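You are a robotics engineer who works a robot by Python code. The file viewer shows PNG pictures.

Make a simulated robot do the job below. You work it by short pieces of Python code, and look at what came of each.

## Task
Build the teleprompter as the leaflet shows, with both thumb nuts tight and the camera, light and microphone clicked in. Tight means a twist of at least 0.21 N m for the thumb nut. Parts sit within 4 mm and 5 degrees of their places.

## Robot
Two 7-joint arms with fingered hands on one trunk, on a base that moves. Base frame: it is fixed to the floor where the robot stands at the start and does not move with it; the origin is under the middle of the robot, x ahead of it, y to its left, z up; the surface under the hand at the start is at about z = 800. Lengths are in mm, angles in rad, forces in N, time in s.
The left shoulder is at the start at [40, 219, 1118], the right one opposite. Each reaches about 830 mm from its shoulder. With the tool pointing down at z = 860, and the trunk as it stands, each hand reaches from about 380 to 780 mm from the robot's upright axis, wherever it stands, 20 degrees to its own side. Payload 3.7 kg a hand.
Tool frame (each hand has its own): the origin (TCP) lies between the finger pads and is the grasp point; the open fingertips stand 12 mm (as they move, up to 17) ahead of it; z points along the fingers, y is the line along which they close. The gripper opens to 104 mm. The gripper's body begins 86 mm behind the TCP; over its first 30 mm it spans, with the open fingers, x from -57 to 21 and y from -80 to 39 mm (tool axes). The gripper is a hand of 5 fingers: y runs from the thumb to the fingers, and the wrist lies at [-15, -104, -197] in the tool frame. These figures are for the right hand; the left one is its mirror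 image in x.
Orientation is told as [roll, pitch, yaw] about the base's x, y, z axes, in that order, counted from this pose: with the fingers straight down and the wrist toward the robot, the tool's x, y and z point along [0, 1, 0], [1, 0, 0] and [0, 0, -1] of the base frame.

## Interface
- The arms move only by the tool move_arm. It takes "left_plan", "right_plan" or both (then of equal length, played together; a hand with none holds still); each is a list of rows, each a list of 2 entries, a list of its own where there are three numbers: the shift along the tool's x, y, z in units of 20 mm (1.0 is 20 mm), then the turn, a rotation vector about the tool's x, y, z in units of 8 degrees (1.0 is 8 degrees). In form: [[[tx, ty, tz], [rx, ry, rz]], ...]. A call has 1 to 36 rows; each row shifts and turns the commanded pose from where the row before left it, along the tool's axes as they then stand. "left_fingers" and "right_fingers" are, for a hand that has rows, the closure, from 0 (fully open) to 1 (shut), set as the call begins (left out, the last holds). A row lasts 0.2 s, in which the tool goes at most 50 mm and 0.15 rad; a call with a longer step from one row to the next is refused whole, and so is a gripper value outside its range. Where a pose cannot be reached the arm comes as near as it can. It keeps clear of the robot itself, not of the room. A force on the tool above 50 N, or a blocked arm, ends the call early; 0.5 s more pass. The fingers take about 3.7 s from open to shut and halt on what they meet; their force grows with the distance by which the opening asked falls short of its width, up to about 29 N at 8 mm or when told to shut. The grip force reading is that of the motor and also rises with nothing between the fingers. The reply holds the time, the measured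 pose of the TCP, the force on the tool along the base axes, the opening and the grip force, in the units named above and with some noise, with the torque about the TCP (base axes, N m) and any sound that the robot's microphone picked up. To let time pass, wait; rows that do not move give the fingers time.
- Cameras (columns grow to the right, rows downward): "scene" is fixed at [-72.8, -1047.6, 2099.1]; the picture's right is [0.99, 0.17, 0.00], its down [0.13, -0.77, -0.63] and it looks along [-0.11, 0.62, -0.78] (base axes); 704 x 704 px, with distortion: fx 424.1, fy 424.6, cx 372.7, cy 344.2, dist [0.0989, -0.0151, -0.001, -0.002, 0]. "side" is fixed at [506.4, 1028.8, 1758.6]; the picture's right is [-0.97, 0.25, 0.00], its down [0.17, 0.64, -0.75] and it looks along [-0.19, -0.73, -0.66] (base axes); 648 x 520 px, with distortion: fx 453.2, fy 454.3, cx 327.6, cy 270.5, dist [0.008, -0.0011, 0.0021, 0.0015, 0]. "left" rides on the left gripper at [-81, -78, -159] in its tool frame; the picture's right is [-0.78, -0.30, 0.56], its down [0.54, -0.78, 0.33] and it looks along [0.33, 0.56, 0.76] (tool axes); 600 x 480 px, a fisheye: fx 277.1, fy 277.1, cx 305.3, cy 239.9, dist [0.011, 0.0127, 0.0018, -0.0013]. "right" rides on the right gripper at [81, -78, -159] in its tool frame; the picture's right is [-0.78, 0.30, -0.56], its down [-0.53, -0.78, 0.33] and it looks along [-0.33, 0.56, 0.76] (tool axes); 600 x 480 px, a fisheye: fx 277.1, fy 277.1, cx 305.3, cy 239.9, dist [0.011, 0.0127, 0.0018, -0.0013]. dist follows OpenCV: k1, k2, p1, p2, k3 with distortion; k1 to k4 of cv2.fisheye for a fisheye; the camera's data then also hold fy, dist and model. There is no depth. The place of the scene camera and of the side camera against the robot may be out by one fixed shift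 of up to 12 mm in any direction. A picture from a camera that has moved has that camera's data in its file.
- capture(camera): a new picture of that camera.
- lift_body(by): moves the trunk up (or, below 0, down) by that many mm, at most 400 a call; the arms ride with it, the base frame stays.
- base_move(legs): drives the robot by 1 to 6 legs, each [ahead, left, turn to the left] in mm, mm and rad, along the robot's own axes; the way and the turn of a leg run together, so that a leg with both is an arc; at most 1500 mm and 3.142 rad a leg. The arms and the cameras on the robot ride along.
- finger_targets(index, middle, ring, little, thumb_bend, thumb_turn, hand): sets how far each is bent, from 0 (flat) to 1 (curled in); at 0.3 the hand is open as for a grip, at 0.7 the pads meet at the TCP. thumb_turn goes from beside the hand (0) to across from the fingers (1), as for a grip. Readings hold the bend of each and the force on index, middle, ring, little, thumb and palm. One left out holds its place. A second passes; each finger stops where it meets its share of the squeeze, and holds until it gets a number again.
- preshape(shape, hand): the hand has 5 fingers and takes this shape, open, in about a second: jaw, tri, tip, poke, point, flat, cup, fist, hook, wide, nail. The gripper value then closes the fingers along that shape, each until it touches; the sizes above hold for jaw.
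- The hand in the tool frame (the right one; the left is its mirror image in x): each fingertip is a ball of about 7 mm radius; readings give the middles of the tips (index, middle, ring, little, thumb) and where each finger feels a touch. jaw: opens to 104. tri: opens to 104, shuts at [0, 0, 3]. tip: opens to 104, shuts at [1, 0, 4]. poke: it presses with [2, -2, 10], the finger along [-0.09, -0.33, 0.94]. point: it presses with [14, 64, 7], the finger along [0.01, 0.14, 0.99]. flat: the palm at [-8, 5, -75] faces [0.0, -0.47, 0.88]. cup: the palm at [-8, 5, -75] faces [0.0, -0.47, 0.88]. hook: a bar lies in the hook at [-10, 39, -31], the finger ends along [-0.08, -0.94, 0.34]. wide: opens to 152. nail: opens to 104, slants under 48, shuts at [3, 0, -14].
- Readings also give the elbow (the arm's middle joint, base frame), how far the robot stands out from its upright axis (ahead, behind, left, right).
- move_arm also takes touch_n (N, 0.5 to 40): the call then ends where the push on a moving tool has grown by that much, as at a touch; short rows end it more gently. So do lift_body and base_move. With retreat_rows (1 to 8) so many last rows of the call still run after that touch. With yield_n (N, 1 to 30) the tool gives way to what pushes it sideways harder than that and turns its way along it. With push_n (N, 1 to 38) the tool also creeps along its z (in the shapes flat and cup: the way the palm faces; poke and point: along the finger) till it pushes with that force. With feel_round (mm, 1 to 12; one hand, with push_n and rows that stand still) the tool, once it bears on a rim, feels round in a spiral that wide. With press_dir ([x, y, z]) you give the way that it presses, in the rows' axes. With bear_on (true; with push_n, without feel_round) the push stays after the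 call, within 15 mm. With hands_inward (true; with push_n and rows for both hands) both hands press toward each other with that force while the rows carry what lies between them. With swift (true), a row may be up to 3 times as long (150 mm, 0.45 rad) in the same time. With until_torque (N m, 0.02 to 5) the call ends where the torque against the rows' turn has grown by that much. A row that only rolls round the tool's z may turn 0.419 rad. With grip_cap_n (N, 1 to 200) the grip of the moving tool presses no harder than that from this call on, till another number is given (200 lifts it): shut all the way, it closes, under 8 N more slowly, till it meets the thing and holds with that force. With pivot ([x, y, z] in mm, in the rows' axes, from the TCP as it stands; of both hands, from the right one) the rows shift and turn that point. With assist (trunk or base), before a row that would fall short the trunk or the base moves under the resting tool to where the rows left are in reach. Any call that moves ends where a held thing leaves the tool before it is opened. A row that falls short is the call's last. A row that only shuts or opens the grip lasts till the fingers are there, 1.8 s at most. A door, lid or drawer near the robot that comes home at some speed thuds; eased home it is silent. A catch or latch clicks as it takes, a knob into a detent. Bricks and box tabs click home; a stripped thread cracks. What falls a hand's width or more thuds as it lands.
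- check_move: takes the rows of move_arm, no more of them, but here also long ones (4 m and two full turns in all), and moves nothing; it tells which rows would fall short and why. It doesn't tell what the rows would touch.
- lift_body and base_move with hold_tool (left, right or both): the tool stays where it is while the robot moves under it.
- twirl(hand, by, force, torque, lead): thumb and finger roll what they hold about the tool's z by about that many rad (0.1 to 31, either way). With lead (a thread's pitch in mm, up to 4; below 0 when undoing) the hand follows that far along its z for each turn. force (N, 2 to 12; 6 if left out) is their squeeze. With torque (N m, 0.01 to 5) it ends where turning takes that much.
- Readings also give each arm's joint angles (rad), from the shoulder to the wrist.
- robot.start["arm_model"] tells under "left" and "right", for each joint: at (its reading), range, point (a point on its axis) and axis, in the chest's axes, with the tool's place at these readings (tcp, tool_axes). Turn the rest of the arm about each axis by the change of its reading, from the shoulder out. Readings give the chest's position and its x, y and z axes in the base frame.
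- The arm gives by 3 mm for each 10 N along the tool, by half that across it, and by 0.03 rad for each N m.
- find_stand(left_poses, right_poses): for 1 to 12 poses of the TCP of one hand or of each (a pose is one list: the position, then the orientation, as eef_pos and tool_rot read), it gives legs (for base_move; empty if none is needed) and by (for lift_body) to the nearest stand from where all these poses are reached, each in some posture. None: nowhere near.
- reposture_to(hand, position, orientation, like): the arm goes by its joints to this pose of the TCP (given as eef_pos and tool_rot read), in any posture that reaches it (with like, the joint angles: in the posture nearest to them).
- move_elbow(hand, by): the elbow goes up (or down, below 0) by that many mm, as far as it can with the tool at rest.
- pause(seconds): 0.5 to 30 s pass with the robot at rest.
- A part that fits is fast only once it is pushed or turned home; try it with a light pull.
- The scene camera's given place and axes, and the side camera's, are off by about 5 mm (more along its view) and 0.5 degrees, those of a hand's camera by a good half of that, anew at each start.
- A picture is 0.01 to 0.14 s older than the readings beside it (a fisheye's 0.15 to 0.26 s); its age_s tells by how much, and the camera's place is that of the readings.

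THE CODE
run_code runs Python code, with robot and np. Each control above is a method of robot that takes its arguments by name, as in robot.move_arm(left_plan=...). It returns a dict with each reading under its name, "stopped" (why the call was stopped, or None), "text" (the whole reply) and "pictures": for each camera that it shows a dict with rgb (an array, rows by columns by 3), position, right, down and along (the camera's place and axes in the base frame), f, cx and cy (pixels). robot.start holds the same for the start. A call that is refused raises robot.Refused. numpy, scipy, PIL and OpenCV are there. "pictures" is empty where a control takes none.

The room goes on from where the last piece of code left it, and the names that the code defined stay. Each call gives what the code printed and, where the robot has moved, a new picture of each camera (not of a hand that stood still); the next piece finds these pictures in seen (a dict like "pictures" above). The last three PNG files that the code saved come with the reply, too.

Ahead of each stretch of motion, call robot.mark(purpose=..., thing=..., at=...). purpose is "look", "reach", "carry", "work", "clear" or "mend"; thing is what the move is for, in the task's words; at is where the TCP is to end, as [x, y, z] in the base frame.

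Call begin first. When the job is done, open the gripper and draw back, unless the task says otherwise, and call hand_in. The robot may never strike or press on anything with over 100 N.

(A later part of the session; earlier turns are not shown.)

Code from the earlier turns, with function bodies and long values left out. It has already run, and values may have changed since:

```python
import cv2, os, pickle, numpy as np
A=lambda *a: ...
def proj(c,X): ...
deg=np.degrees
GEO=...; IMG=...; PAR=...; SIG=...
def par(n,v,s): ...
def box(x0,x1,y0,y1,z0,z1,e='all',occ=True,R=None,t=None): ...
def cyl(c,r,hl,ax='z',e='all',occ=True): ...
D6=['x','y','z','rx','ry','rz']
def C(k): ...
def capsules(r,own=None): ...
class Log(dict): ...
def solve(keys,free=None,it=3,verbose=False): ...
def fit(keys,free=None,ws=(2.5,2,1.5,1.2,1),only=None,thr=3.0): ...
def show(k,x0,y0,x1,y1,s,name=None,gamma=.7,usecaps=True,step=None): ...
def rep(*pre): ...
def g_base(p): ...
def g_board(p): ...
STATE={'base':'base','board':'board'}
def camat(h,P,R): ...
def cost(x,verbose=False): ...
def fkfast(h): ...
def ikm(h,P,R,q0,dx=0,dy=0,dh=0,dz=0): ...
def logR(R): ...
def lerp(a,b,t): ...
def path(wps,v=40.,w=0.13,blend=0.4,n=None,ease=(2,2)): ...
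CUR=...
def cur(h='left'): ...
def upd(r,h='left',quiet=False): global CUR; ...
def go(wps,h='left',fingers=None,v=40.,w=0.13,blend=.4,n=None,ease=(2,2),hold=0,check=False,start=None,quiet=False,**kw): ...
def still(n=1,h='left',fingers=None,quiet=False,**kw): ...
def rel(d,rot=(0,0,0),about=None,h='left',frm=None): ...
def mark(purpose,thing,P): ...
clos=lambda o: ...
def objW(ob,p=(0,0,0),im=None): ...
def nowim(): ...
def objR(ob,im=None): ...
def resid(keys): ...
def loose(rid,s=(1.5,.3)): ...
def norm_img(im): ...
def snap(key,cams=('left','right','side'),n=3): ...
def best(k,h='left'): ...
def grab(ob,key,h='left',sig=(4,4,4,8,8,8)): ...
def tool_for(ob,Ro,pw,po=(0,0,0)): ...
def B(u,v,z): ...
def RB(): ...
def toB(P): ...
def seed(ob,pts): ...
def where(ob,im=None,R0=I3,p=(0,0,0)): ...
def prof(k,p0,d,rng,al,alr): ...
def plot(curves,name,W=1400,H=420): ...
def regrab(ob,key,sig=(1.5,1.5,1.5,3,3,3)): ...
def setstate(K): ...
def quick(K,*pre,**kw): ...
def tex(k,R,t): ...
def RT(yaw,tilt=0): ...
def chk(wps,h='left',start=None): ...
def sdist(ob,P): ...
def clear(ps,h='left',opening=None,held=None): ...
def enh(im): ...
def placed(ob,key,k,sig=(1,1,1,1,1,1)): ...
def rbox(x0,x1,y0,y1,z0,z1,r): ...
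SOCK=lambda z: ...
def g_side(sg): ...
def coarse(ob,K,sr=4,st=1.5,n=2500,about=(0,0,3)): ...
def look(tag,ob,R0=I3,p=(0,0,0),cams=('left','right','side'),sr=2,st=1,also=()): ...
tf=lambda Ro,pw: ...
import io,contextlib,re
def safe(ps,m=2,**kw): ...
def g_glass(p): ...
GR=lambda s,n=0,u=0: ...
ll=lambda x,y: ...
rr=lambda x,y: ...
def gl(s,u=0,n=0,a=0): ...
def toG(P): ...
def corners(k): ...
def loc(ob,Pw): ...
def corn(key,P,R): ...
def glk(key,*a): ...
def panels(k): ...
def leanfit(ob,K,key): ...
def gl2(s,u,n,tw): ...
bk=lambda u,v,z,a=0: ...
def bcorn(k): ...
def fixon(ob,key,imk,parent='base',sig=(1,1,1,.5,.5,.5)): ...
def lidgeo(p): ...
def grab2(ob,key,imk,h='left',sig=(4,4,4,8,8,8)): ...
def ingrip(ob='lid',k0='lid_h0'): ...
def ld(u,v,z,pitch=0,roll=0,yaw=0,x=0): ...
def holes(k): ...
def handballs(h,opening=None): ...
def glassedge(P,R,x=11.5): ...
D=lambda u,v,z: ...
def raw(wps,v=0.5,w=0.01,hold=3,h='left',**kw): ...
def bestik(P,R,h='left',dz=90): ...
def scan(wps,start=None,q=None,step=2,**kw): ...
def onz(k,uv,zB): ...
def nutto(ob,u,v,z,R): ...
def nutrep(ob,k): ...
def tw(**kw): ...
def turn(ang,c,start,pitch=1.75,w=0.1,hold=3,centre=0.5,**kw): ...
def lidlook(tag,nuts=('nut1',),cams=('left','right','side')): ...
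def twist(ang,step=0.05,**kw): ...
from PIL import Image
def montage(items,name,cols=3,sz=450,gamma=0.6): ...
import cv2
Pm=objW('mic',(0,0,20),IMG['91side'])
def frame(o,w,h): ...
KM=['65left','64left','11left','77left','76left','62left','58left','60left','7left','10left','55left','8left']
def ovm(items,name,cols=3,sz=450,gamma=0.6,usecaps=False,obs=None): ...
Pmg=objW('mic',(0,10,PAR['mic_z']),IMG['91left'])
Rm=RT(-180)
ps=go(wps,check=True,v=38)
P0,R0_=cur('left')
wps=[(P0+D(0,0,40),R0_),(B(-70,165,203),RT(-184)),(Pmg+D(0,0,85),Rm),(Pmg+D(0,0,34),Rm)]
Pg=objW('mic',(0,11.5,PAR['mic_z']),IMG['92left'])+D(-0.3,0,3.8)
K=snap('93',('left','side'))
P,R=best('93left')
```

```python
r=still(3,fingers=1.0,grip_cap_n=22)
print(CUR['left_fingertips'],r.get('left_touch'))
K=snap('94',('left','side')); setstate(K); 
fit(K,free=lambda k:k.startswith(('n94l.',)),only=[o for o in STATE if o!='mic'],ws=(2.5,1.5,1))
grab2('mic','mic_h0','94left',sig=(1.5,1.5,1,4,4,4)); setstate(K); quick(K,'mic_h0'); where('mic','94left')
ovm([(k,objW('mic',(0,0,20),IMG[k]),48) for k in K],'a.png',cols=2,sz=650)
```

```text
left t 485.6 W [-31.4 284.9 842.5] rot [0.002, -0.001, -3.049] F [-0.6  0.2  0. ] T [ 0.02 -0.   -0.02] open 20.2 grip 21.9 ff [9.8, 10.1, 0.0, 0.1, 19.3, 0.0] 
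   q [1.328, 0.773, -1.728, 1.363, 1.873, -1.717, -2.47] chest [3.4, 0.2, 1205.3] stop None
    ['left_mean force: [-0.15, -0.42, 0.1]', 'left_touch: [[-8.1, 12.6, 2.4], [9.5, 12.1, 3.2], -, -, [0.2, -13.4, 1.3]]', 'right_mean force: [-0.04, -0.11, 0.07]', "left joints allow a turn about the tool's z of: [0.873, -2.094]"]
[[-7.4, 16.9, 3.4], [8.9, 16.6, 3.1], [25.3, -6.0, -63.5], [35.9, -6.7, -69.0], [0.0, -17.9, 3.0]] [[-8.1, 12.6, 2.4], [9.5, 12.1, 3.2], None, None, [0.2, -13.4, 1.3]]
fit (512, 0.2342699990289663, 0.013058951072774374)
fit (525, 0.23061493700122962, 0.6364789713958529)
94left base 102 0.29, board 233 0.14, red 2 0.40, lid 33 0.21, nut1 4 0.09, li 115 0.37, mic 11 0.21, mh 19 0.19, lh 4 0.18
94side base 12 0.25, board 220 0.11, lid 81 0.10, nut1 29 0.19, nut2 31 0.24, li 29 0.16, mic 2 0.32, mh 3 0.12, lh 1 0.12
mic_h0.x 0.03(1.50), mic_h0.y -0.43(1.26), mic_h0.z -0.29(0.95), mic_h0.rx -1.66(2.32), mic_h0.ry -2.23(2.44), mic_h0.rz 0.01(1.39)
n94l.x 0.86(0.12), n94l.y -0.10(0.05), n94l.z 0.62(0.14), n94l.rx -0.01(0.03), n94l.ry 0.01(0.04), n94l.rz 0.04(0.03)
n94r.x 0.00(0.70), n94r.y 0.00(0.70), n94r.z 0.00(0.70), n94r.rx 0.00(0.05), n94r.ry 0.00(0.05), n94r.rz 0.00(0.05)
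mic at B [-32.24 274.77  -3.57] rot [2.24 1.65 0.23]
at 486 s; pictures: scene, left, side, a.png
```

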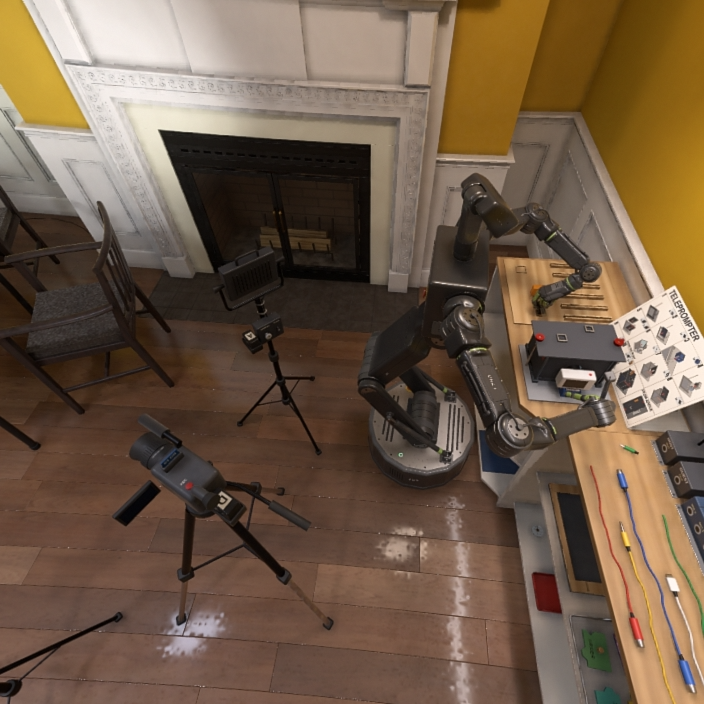

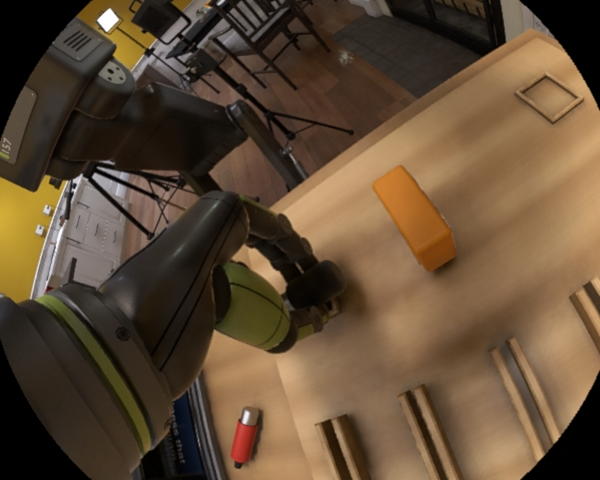

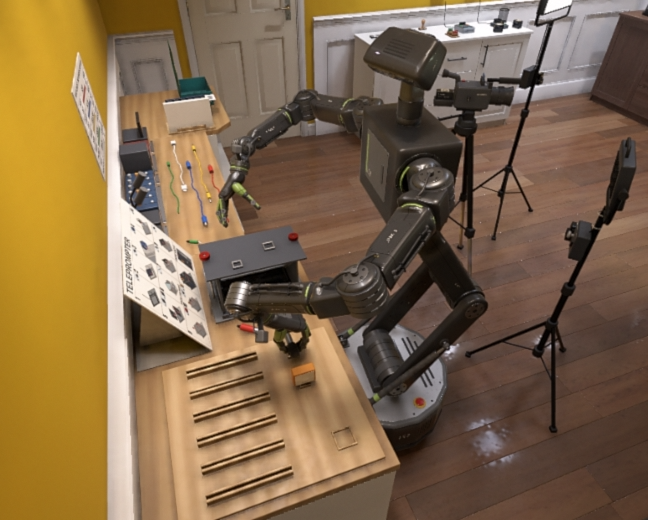

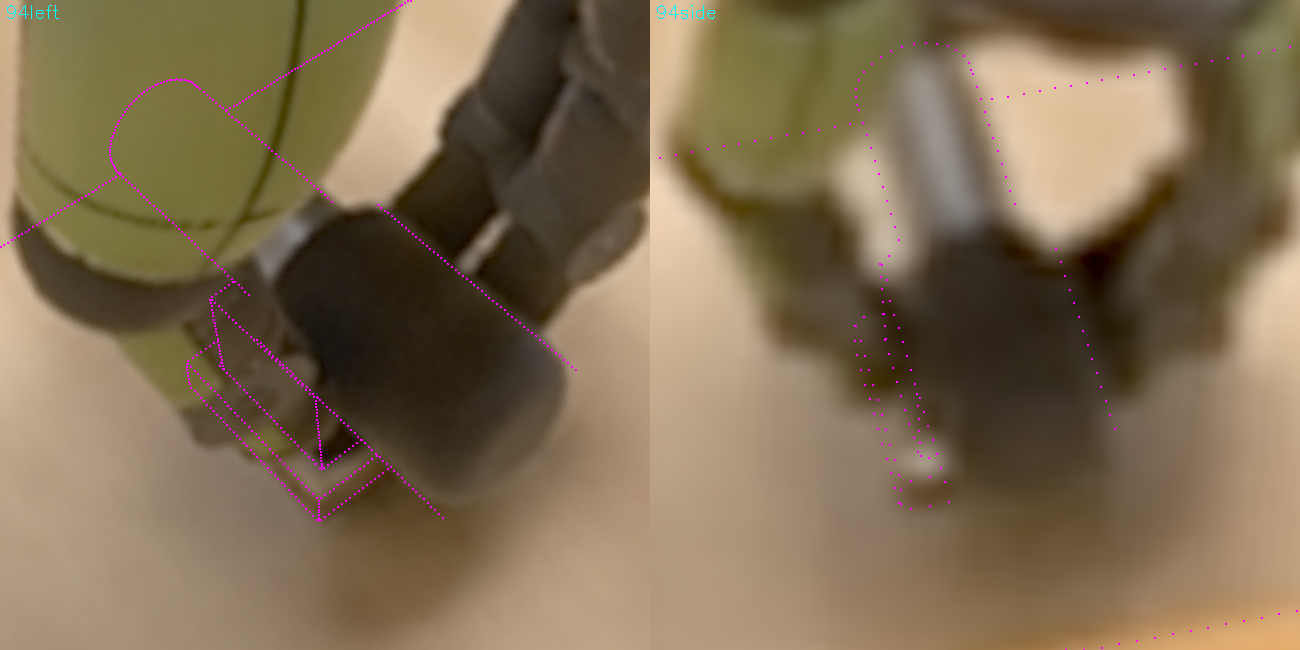

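```python
for d in D6: PAR['mic_h0.'+d]=0.0
PAR['mic_h0.y']=-1.0
im=IMG['92right']
def shoe(which,k,h=0.0):
    p=PAR; return objW('lid',(p['lid_%sx'%which],-3-h,p['lid_%sz'%which]),IMG[k])
Sm=shoe('m','92right'); print(toB(Sm),toB(shoe('m','92right',PAR['lid_sh'])))
FM=(0,-0.5,0)
Ph,Rh=tool_for('mic',RB(),Sm+D(0,0,9.6+7),FM); print(toB(Ph))
P0,R0_=best('94left')
wps=[(P0+D(0,0,45),R0_),(B(-36,235,205),Rh),(Ph+D(0,25,16),Rh),(Ph,Rh)]
assert chk(wps)
ps=go(wps,check=True,v=34,start=(P0,R0_),ease=(4,3),blend=[0.4,0.45,0.5])
clear(ps[3:],held='mic')
print([toB(p[0]).round() for p in ps])
```

```text
[-50.51    9.091 150.19 ] [-50.489   9.067 159.751]
[-50.666  20.213 202.266]
every row is in reach
15 rows; every row is in reach
hand clearance: red 58.6@11, lid 31.9@11, nut1 50.2@11 of 12
mic clearance: back 59.9@11, red 48.4@11, glass 37.5@7, lid 7.1@11, nut1 50.8@11, mh 59.7@0 of 12
[array([-32., 285.,  38.]), array([-32., 285.,  52.]), array([-32., 284.,  72.]), array([-33., 277.,  98.]), array([-34., 265., 130.]), array([-35., 251., 161.]), array([-36., 231., 187.]), array([-39., 201., 204.]), array([-41., 168., 210.]), array([-44., 135., 212.]), array([-46., 101., 214.]), array([-49.,  67., 217.]), array([-51.,  42., 215.]), array([-51.,  27., 207.]), array([-51.,  20., 202.])]
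at 486 s; pictures: scene, side
```

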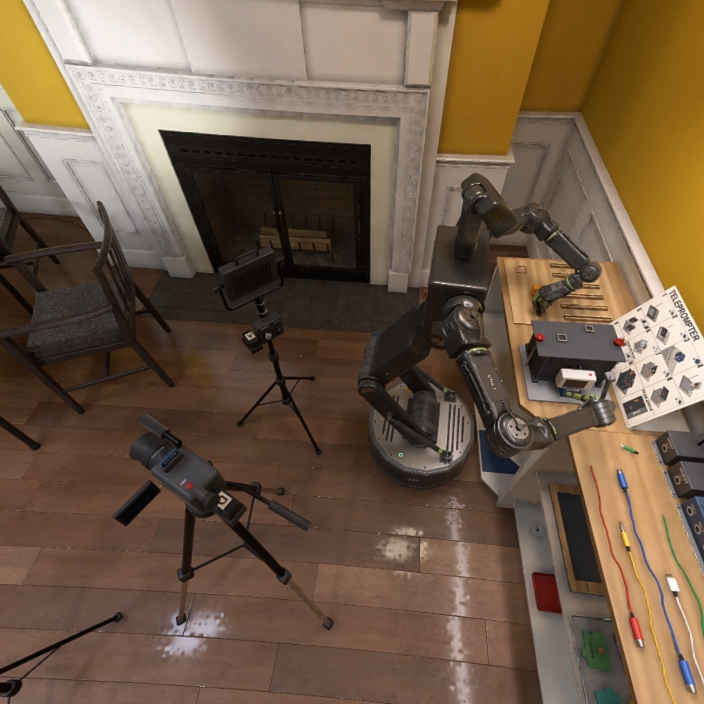

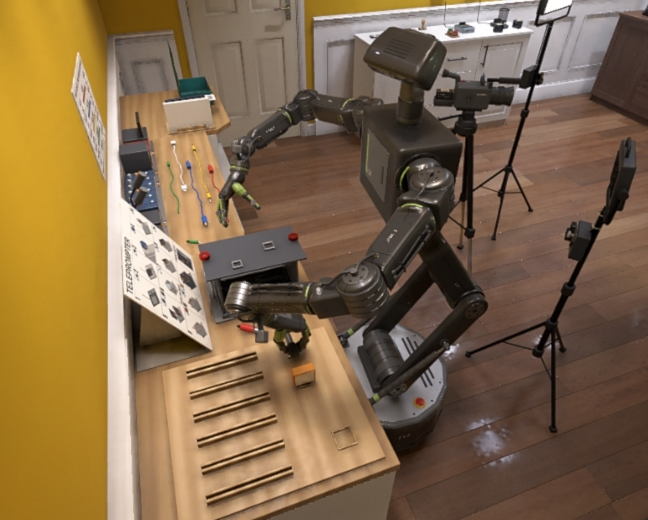

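```python
mark('carry','microphone',Ph-D(0,0,16.6))
r=go(wps,v=34,start=(P0,R0_),ease=(4,3),blend=[0.4,0.45,0.5],hold=3)
print(CUR['left_fingertips'],r.get('left_touch'))
K=snap('95',n=6); regrab('mic','mic_95',sig=(1,1,1,3,3,3)); setstate(K)
fit(K,free=lambda k:k.startswith(('n95l.','n95r.')),only=[o for o in STATE if o!='mic'],ws=(2.5,1.5,1)); resid(K)
where('mic','95left',p=FM)
ovm([(k,objW('mic',(0,0,12),IMG[k]),45) for k in K],'a.png',cols=3,sz=500)
montage([(k,objW('mic',(0,0,12),IMG[k]),45) for k in K],'b.png',cols=3,sz=500)
```

```text
left t 490.1 W [ -47.6   17.  1012.7] rot [0.0, -0.001, -3.049] F [-0.2 -0.1 -0.1] T [0.02 0.06 0.01] open 20.1 grip 22.3 ff [10.3, 10.8, 0.0, 0.0, 20.9, 0.0] 
   q [1.66, 0.197, -1.689, 1.26, 2.276, -1.759, -1.957] chest [2.5, -1.7, 1203.9] stop None
    ['left_mean force: [0.33, -0.09, -0.5]', 'left_touch: [[-8.1, 12.9, 2.5], [8.8, 12.8, 4.0], -, -, [0.7, -12.4, 1.2]]', 'right_mean force: [-0.03, -0.02, 0.01]', "left joints allow a turn about the tool's z of: [1.222, -1.745]"]
[[-7.4, 16.9, 3.4], [8.9, 16.6, 3.1], [25.5, -4.3, -65.0], [36.7, -5.9, -71.2], [-0.1, -18.6, 1.7]] [[-8.1, 12.9, 2.5], [8.8, 12.8, 4.0], None, None, [0.7, -12.4, 1.2]]
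fit (2134, 0.1414065978795822, 0.09392857398187784)
95left base 347 0.11, board 123 0.06, lid 184 0.36, nut1 20 0.15, li 11 0.06, kam 33 0.13, mh 58 0.14, lh 6 0.33
95right base 162 0.13, board 42 0.21, back 19 0.32, green 194 0.09, red 95 0.12, lid 414 0.16, ris 127 0.22, nut1 83 0.18, nut2 67 0.30, li 6 0.29, kam 143 0.16
95side base 107 0.37, board 243 0.13, green 8 0.15, red 12 0.11, glass 14 0.81, lid 110 0.15, nut2 32 0.32, li 30 0.14, mh 6 0.15, lh 2 0.32
mic at B [-48.78   6.9  166.17] rot [ 0.07 -0.12  0.24]
at 490 s; pictures: scene, left, side, a.png, b.png
```

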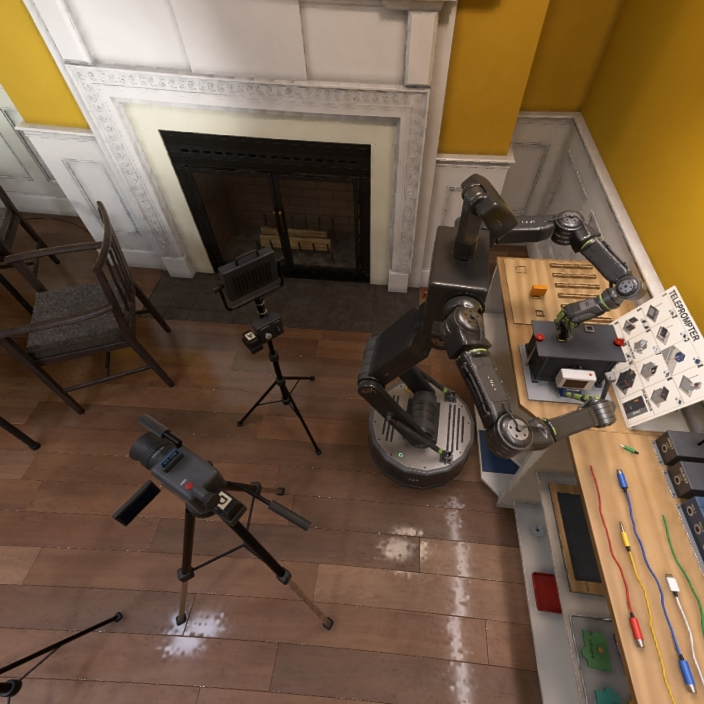

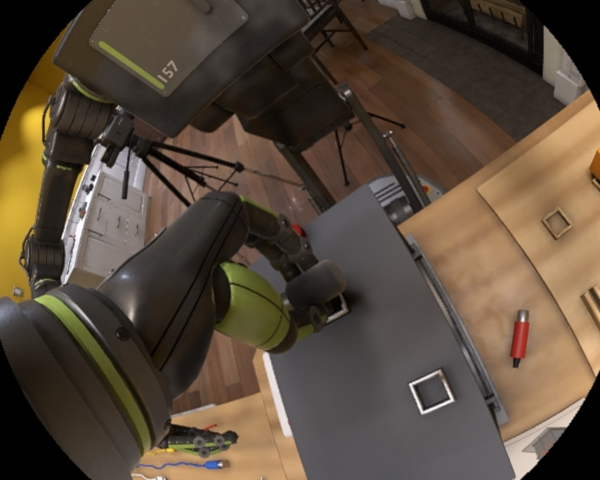

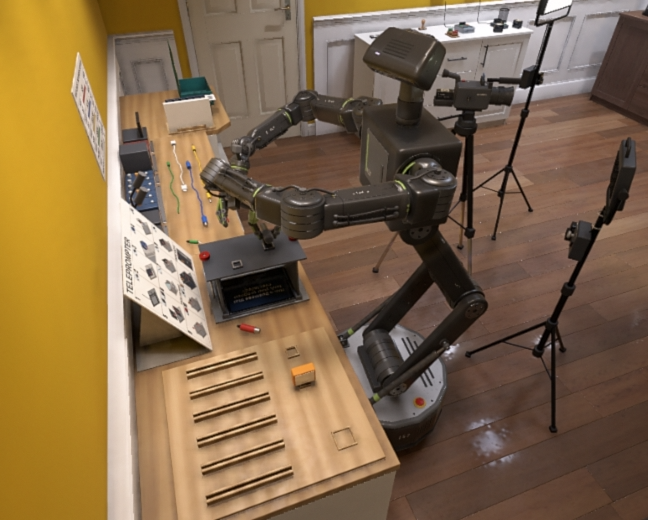

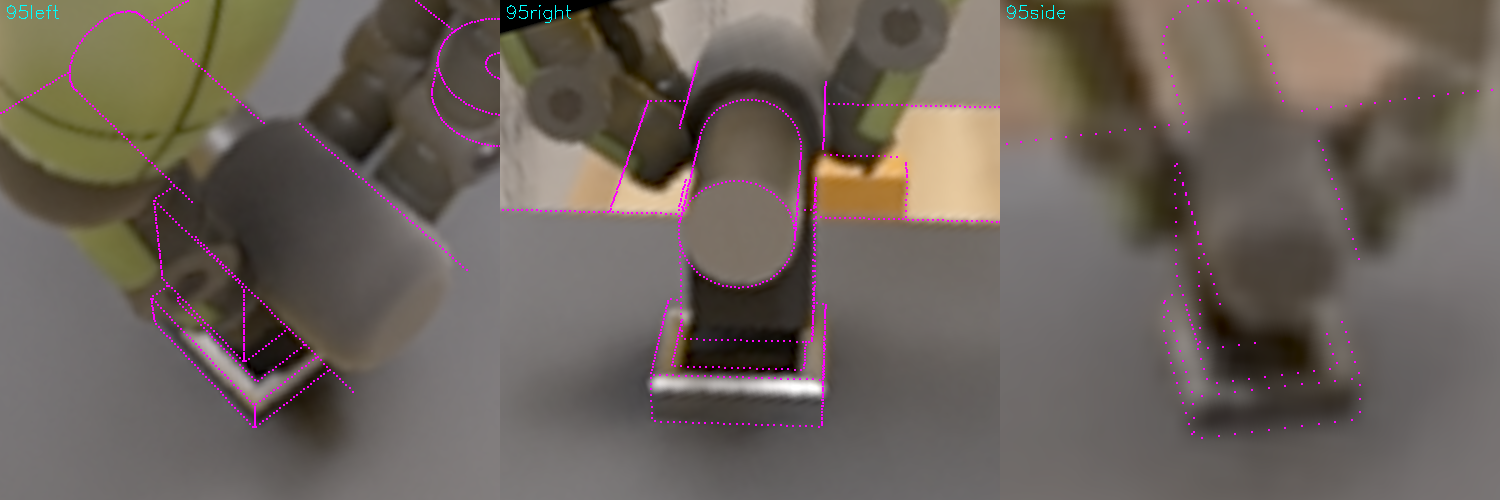

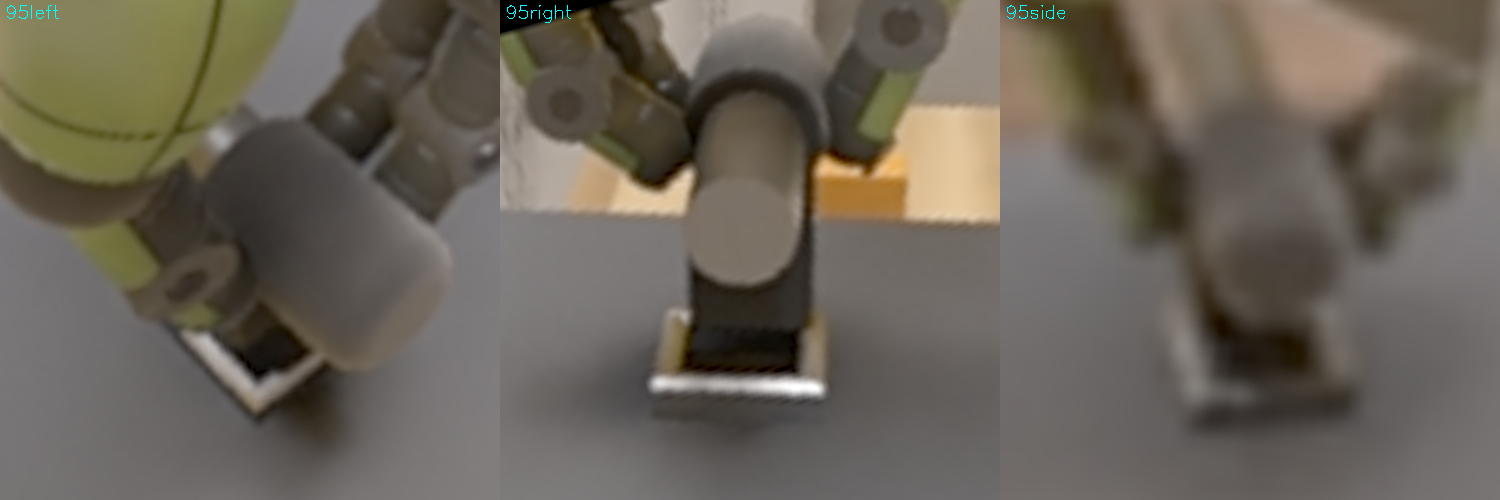

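```python
def tile(k,Pw,rmm,sz=700):
    c=C(k); o=A(c['position']); d=np.linalg.norm(Pw-o)
    fw=(Pw-o)/d; rt=np.cross(fw,[0,0,1.]); rt/=np.linalg.norm(rt); dn=np.cross(fw,rt)
    g=np.linspace(-rmm,rmm,sz); X=Pw+g[None,:,None]*rt+g[:,None,None]*dn
    uv=proj(c,X.reshape(-1,3)).reshape(sz,sz,2).astype(np.float32)
    return cv2.remap(c['rgb'].astype(np.float32),uv[...,0],uv[...,1],cv2.INTER_CUBIC),uv
def stretch(t,lo,hi,g=0.7): return (np.clip((t-lo)/(hi-lo),0,1)**g*255).astype(np.uint8).copy()
Pc=objW('mic',(0,0,14),IMG['95left'])
T1,U1=tile('95left',objW('mic',(0,12,18),IMG['95left']),32); T2,U2=tile('95right',Pc,32)
Image.fromarray(np.hstack([stretch(T1,5,110),stretch(T2,5,110)])).save('a.png')
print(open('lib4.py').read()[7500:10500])
```

```text
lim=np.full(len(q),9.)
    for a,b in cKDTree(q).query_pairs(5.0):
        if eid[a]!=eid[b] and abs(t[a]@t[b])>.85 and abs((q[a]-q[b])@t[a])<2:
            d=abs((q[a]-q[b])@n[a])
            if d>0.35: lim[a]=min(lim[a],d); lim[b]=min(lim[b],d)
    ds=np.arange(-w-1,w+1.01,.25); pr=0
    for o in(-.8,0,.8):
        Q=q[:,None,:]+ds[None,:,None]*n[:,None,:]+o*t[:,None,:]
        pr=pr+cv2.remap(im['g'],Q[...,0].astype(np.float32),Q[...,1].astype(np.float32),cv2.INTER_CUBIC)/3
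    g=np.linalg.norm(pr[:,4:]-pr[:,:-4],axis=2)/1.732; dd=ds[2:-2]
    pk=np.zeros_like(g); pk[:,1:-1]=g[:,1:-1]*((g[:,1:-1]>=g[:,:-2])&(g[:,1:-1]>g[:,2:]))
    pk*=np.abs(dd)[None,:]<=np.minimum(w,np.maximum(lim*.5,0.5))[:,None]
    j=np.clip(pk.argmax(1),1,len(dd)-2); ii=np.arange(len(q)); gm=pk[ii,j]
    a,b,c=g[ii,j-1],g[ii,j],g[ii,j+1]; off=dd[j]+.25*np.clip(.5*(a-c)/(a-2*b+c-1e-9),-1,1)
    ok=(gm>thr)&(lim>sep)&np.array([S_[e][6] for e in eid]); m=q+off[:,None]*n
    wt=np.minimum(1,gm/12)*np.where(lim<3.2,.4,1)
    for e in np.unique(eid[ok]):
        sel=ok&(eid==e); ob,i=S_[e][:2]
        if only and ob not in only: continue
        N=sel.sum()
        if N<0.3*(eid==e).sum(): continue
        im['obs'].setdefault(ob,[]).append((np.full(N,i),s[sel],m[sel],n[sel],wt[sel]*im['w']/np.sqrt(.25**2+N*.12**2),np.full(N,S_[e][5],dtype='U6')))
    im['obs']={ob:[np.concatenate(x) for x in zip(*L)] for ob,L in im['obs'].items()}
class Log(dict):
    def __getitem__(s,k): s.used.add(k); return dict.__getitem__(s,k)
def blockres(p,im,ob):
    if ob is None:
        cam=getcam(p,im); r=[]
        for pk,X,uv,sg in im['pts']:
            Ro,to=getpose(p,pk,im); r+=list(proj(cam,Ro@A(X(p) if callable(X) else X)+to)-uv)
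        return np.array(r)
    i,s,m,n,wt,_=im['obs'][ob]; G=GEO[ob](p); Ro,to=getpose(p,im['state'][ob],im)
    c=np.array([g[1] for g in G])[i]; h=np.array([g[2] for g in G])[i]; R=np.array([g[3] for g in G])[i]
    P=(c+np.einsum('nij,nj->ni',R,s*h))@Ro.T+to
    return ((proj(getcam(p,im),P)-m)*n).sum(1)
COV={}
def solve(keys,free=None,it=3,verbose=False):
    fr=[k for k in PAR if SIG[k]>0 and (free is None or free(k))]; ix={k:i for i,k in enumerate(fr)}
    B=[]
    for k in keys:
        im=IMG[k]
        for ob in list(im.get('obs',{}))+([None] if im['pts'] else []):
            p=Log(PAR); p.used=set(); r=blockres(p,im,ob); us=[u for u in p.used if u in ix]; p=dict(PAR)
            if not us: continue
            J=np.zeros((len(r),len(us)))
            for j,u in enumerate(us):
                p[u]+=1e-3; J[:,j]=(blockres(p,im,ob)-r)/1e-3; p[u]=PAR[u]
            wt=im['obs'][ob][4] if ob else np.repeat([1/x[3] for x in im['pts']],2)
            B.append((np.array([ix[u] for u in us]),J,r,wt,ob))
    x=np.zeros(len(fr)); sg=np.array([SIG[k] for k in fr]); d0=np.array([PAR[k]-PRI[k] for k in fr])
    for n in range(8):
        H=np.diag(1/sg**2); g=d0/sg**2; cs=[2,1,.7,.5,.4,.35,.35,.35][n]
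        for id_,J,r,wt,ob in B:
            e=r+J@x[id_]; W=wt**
at 490 s; pictures: a.png
```

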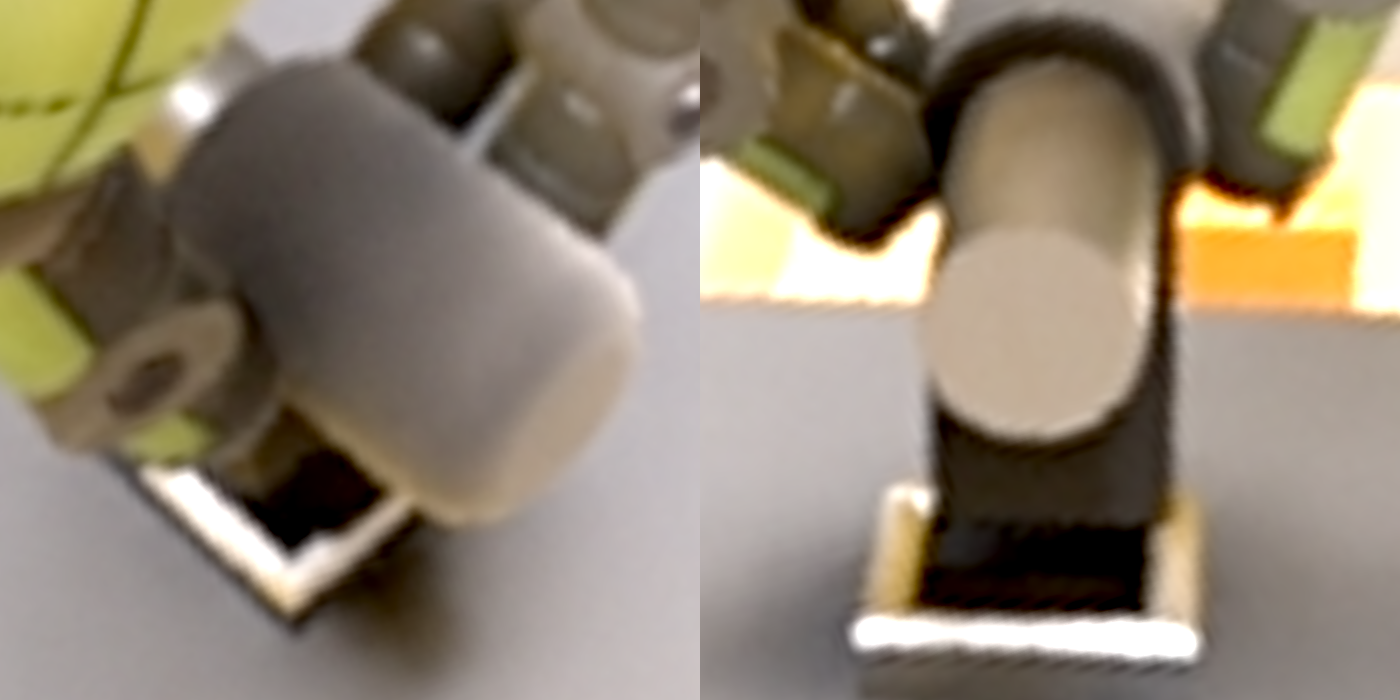

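```python
par('mic_p2',5,2); par('mic_p1',3,2); SIG['mic_y2']=2
def micgeo(p):
    z=p['mic_z']; r=p['mic_r2']; y1,y2=p['mic_y1'],p['mic_y2']; a,b=p['mic_p1'],p['mic_p2']
    G=[cyl((0,(p['mic_y0']+y1)/2,z),p['mic_r1'],(y1-p['mic_y0'])/2,'y','all'),
       cyl((0,(y1+a+y2-b)/2,z),r,(y2-b-y1-a)/2,'y','side'),
       cyl((0,y2-5,z),r-b,5,'y',None),cyl((0,y1+5,z),r-a,5,'y',None),
       cyl((0,y2-5-.3*b,z),r-.3*b,5,'y',None),cyl((0,y1+5+.3*a,z),r-.3*a,5,'y',None),
       box(-p['mf_x'],p['mf_x'],p['mf_y0'],p['mf_y1'],2.5,p['mf_h'],e='++. +-. -+. --. +.+ -.+ .-+')]
    for yy,rho in ((y2-b,b),(y1+a,a)):
        for i in range(20):
            t=i/20*2*np.pi; e=A(np.cos(t),0,np.sin(t)); tg=A(-np.sin(t),0,np.cos(t))
            G.append(('c',A(0,yy,z)+(r-rho)*e,A(rho,rho,1.35),np.stack([e,np.cross(tg,e),tg],1),'side',False))
    G.append(box(-p['mf_x'],p['mf_x'],p['mf_y0'],p['mf_y1'],0,0,e='show',occ=False))
    return G
GEO['mic']=micgeo
KM2=KM+['92left','93left']
fit(KM2,free=lambda k:k.startswith(('mf_','mic_r','mic_p','mic_y','mic_z')),only=['mic'],ws=(2,1.5,1,1))
print({k:round(float(v),2) for k,v in PAR.items() if k.startswith(('mf_','mic_r','mic_p','mic_y','mic_z'))})
ovm([(k,Pm,45) for k in ['65left','11left','77left','92left','93left','7left']],'a.png')
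@contextlib.contextmanager
def nocaps(masks={}):
    global capsules
    old=capsules; capsules=lambda r,own=None:[]
    sv={k:list(IMG[k]['masks']) for k in masks}
    for k,m in masks.items(): IMG[k]['masks']=sv[k]+m
    try: yield
    finally:
        capsules=old
        for k in sv: IMG[k]['masks']=sv[k]
tp=lambda U,pts:[tuple(np.round(U[min(y,699),min(x,699)]).astype(int)) for x,y in pts]
MTH=[tp(U1,[(250,0),(200,70),(140,140),(170,200),(250,290),(295,380),(240,470),(160,480),(50,460),(0,380),(0,0)]),[(200,250),(255,260),(283,295),(297,330),(285,358),(215,335)]]
def miclook(tag,n=6,take=True):
    K=[tag+c for c in ('left','right','side')]
    if take:
        K=snap(tag,n=n); regrab('mic','mic_'+tag,sig=(1,1,1,3,3,3))
    setstate(K)
    fit(K,free=lambda k:k.startswith(('n'+tag+'l.','n'+tag+'r.')),only=[o for o in STATE if o!='mic'],ws=(2.5,1.5,1))
    with nocaps({K[0]:MTH}):
        fit(K[:2],free=lambda k:k.startswith('mic_'+tag+'.'),only=['mic'],ws=(2.5,2,1.5,1,1),thr=2.0); resid(K[:2])
    rep('mic_'+tag+'.'); where('mic',K[0],p=FM); print('shoe',toB(shoe('m',K[0])))
    ovm([(K[0],objW('mic',(0,12,18),IMG[K[0]]),34),(K[1],objW('mic',(0,0,14),IMG[K[0]]),34)],'b.png',cols=2,sz=700,gamma=0.5)
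    return K
K=miclook('95',take=False)
```

```text
fit (1444, 0.19454385403477653, 0.35734128678355287)
{'mic_z': 31.77, 'mic_r1': 9.04, 'mic_r2': 12.96, 'mic_y0': -38.76, 'mic_y1': -0.64, 'mic_y2': 36.96, 'mf_x': 10.87, 'mf_y0': -11.93, 'mf_y1': 11.97, 'mf_h': 24.39, 'mic_p2': 6.02, 'mic_p1': 1.97}
fit (2132, 0.14091601909749768, 0.24561196652924713)
fit (155, 0.23259983938224815, 0.04563360637225187)
95left mic 44 0.39
95right mic 111 0.21
mic_95.x -0.34(0.33), mic_95.y -0.67(0.17), mic_95.z -1.30(0.14), mic_95.rx 0.56(0.37), mic_95.ry -0.75(0.38), mic_95.rz -0.65(0.21)
mic at B [-48.1    7.22 167.47] rot [ 0.82 -0.67  0.89]
shoe [-50.51    9.091 150.19 ]
at 490 s; pictures: a.png, b.png
```

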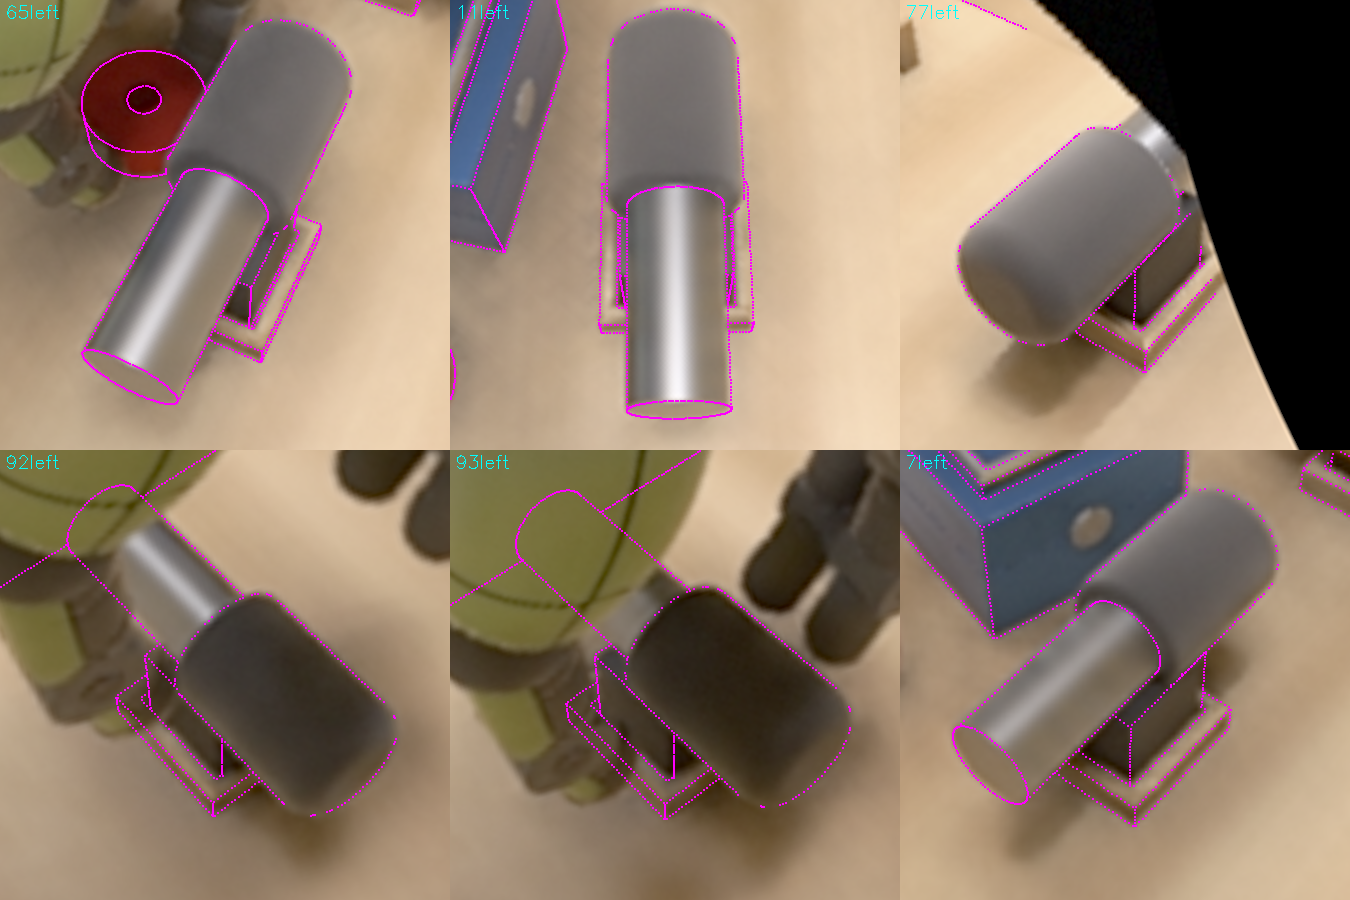

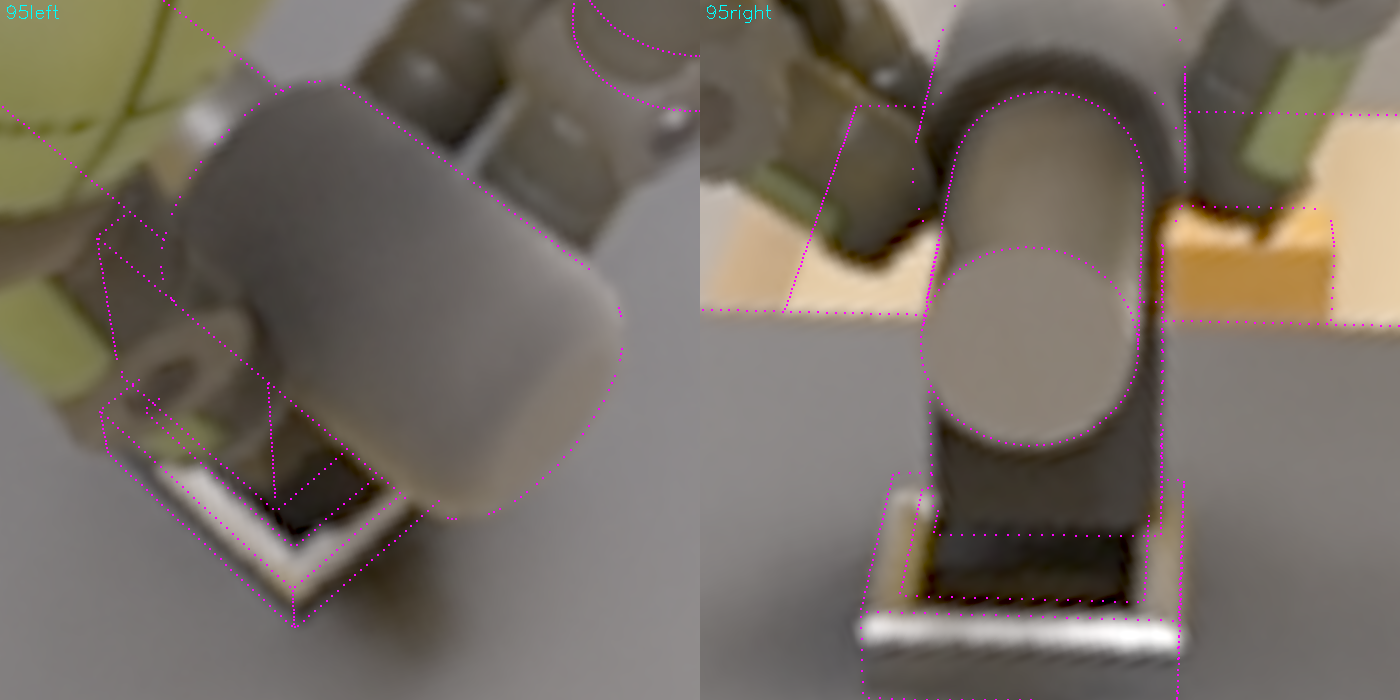

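```python
FM=(0,-0.7,0)
Sm=shoe('m','95left')
P1,R1=tool_for('mic',RB(),Sm+D(0,0,13.5),FM); P2,_=tool_for('mic',RB(),Sm+D(0,0,-0.5),FM)
mark('carry','microphone',P2)
r=go([(P1,R1),(P2,R1)],v=2.5,w=0.012,start=best('95left'),hold=2,touch_n=3.5,ease=(1,1))
print(CUR['left_fingertips'],r.get('left_touch'))
K=miclook('96')
```

```text
left t 492.2 W [ -50.1   20.9 1000.1] rot [0.013, -0.011, -3.063] F [-0.2  0.   0.7] T [-0.02 -0.01  0.03] open 20.1 grip 22.1 ff [9.9, 10.8, 0.0, 0.0, 20.8, 0.0] 
   q [1.649, 0.209, -1.716, 1.279, 2.281, -1.735, -1.99] chest [2.5, -1.7, 1203.7] stop stopped in row 8 (left hand): the force on the tool changed by as much as was asked; the commanded pose now lies on the row's line, as far along as the tool got
    ['left_touch: [[-7.6, 12.6, 3.3], [8.8, 12.3, 3.2], -, -, [0.3, -13.6, 2.2]]', "left joints allow a turn about the tool's z of: [1.222, -1.745]", "stopped in row 8 (left hand): the force on the tool changed by as much as was asked; the commanded pose now lies on the row's line, as far along as the tool got"]
[[-7.4, 16.9, 3.4], [8.9, 16.6, 3.1], [25.5, -4.3, -65.0], [36.7, -5.9, -71.2], [-0.1, -18.6, 1.7]] [[-7.6, 12.6, 3.3], [8.8, 12.3, 3.2], None, None, [0.3, -13.6, 2.2]]
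fit (2124, 0.14556368098746683, 0.08928828837172786)
fit (133, 0.22834481156080802, 0.14390363480196444)
96left mic 41 0.31
96right mic 92 0.19
mic_96.x 0.22(0.36), mic_96.y 0.31(0.29), mic_96.z -0.35(0.15), mic_96.rx -0.27(0.56), mic_96.ry 0.50(0.41), mic_96.rz 0.32(0.24)
mic at B [-51.65  10.07 156.15] rot [-0.47  0.17 -0.26]
shoe [-50.51    9.091 150.19 ]
at 492 s; pictures: scene, left, side, b.png
```

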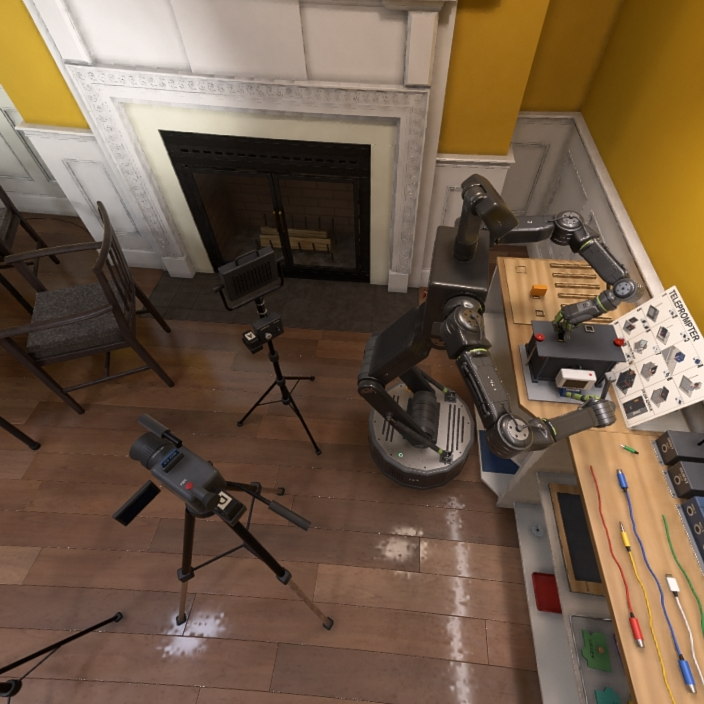

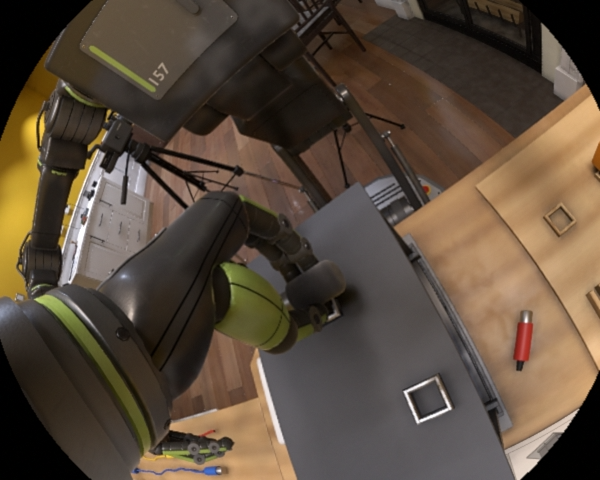

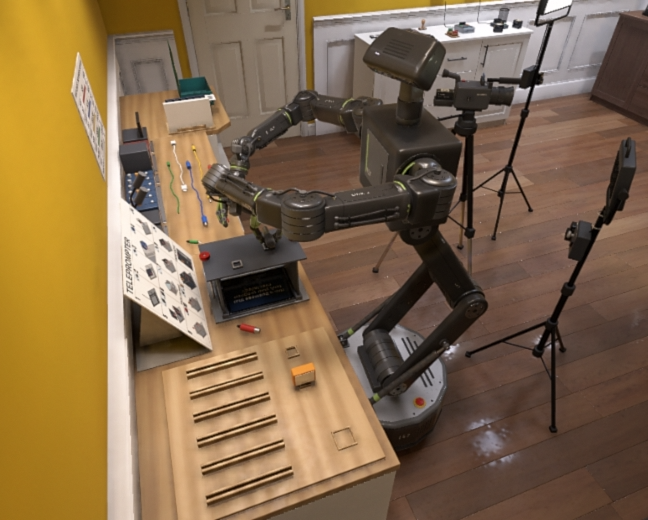

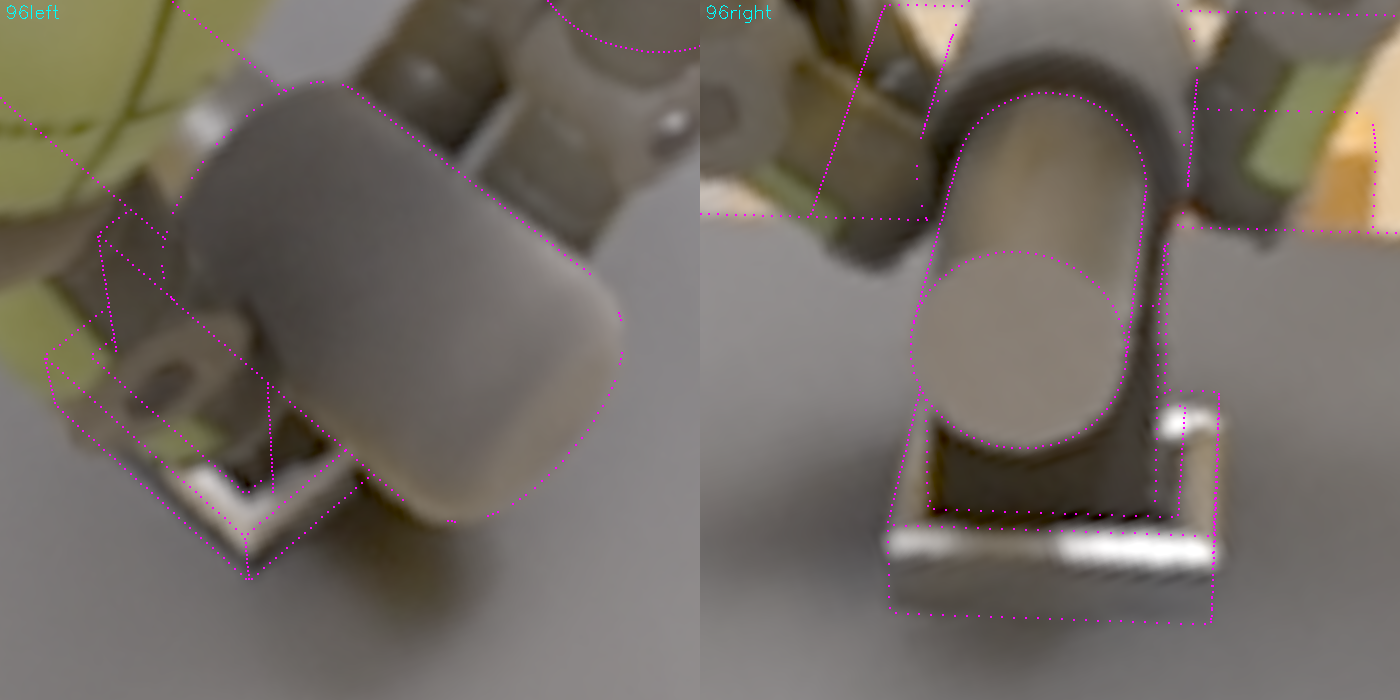

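```python
P,R=cur('left')
mark('work','microphone',P+D(1.0,-0.9,-6))
r=raw([(P+D(1.0,-0.9,0),R)],v=1.0,hold=6,push_n=12)
print(CUR['left_fingertips'],r.get('heard'))
K=miclook('97')
```

```text
left t 494.3 W [-50.1  19.6 994.3] rot [0.015, -0.009, -3.061] F [ 0.7  1.6 11.2] T [-0.02 -0.02  0.02] open 20.2 grip 22.0 ff [10.1, 11.6, 0.0, 0.0, 21.2, 0.1] 
   q [1.634, 0.204, -1.714, 1.267, 2.267, -1.731, -1.997] chest [2.4, -0.8, 1202.9] stop None
    ['left_mean force: [0.54, 0.99, 11.28]', 'left_touch: [[-8.3, 12.2, 2.5], [8.5, 11.4, 3.1], -, -, [-0.1, -13.6, 1.9]]', 'right_mean force: [-0.18, -0.09, 0.22]', "left joints allow a turn about the tool's z of: [1.222, -1.745]", 'heard: snap']
[[-8.3, 16.0, 3.7], [9.2, 15.5, 4.2], [25.5, -4.3, -65.0], [36.7, -5.9, -71.2], [-0.1, -18.6, 1.7]] snap
fit (2088, 0.14753820066615006, 0.08958081006108722)
fit (132, 0.24333220316739157, 0.07126391877048835)
97left mic 41 0.41
97right mic 91 0.23
mic_97.x -0.24(0.37), mic_97.y 0.21(0.36), mic_97.z -0.47(0.15), mic_97.rx -1.29(0.70), mic_97.ry -0.72(0.46), mic_97.rz -0.62(0.26)
mic at B [-51.4    9.91 150.09] rot [0.14 1.38 0.33]
shoe [-50.51    9.091 150.19 ]
at 494 s; pictures: scene, left, side, b.png
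```

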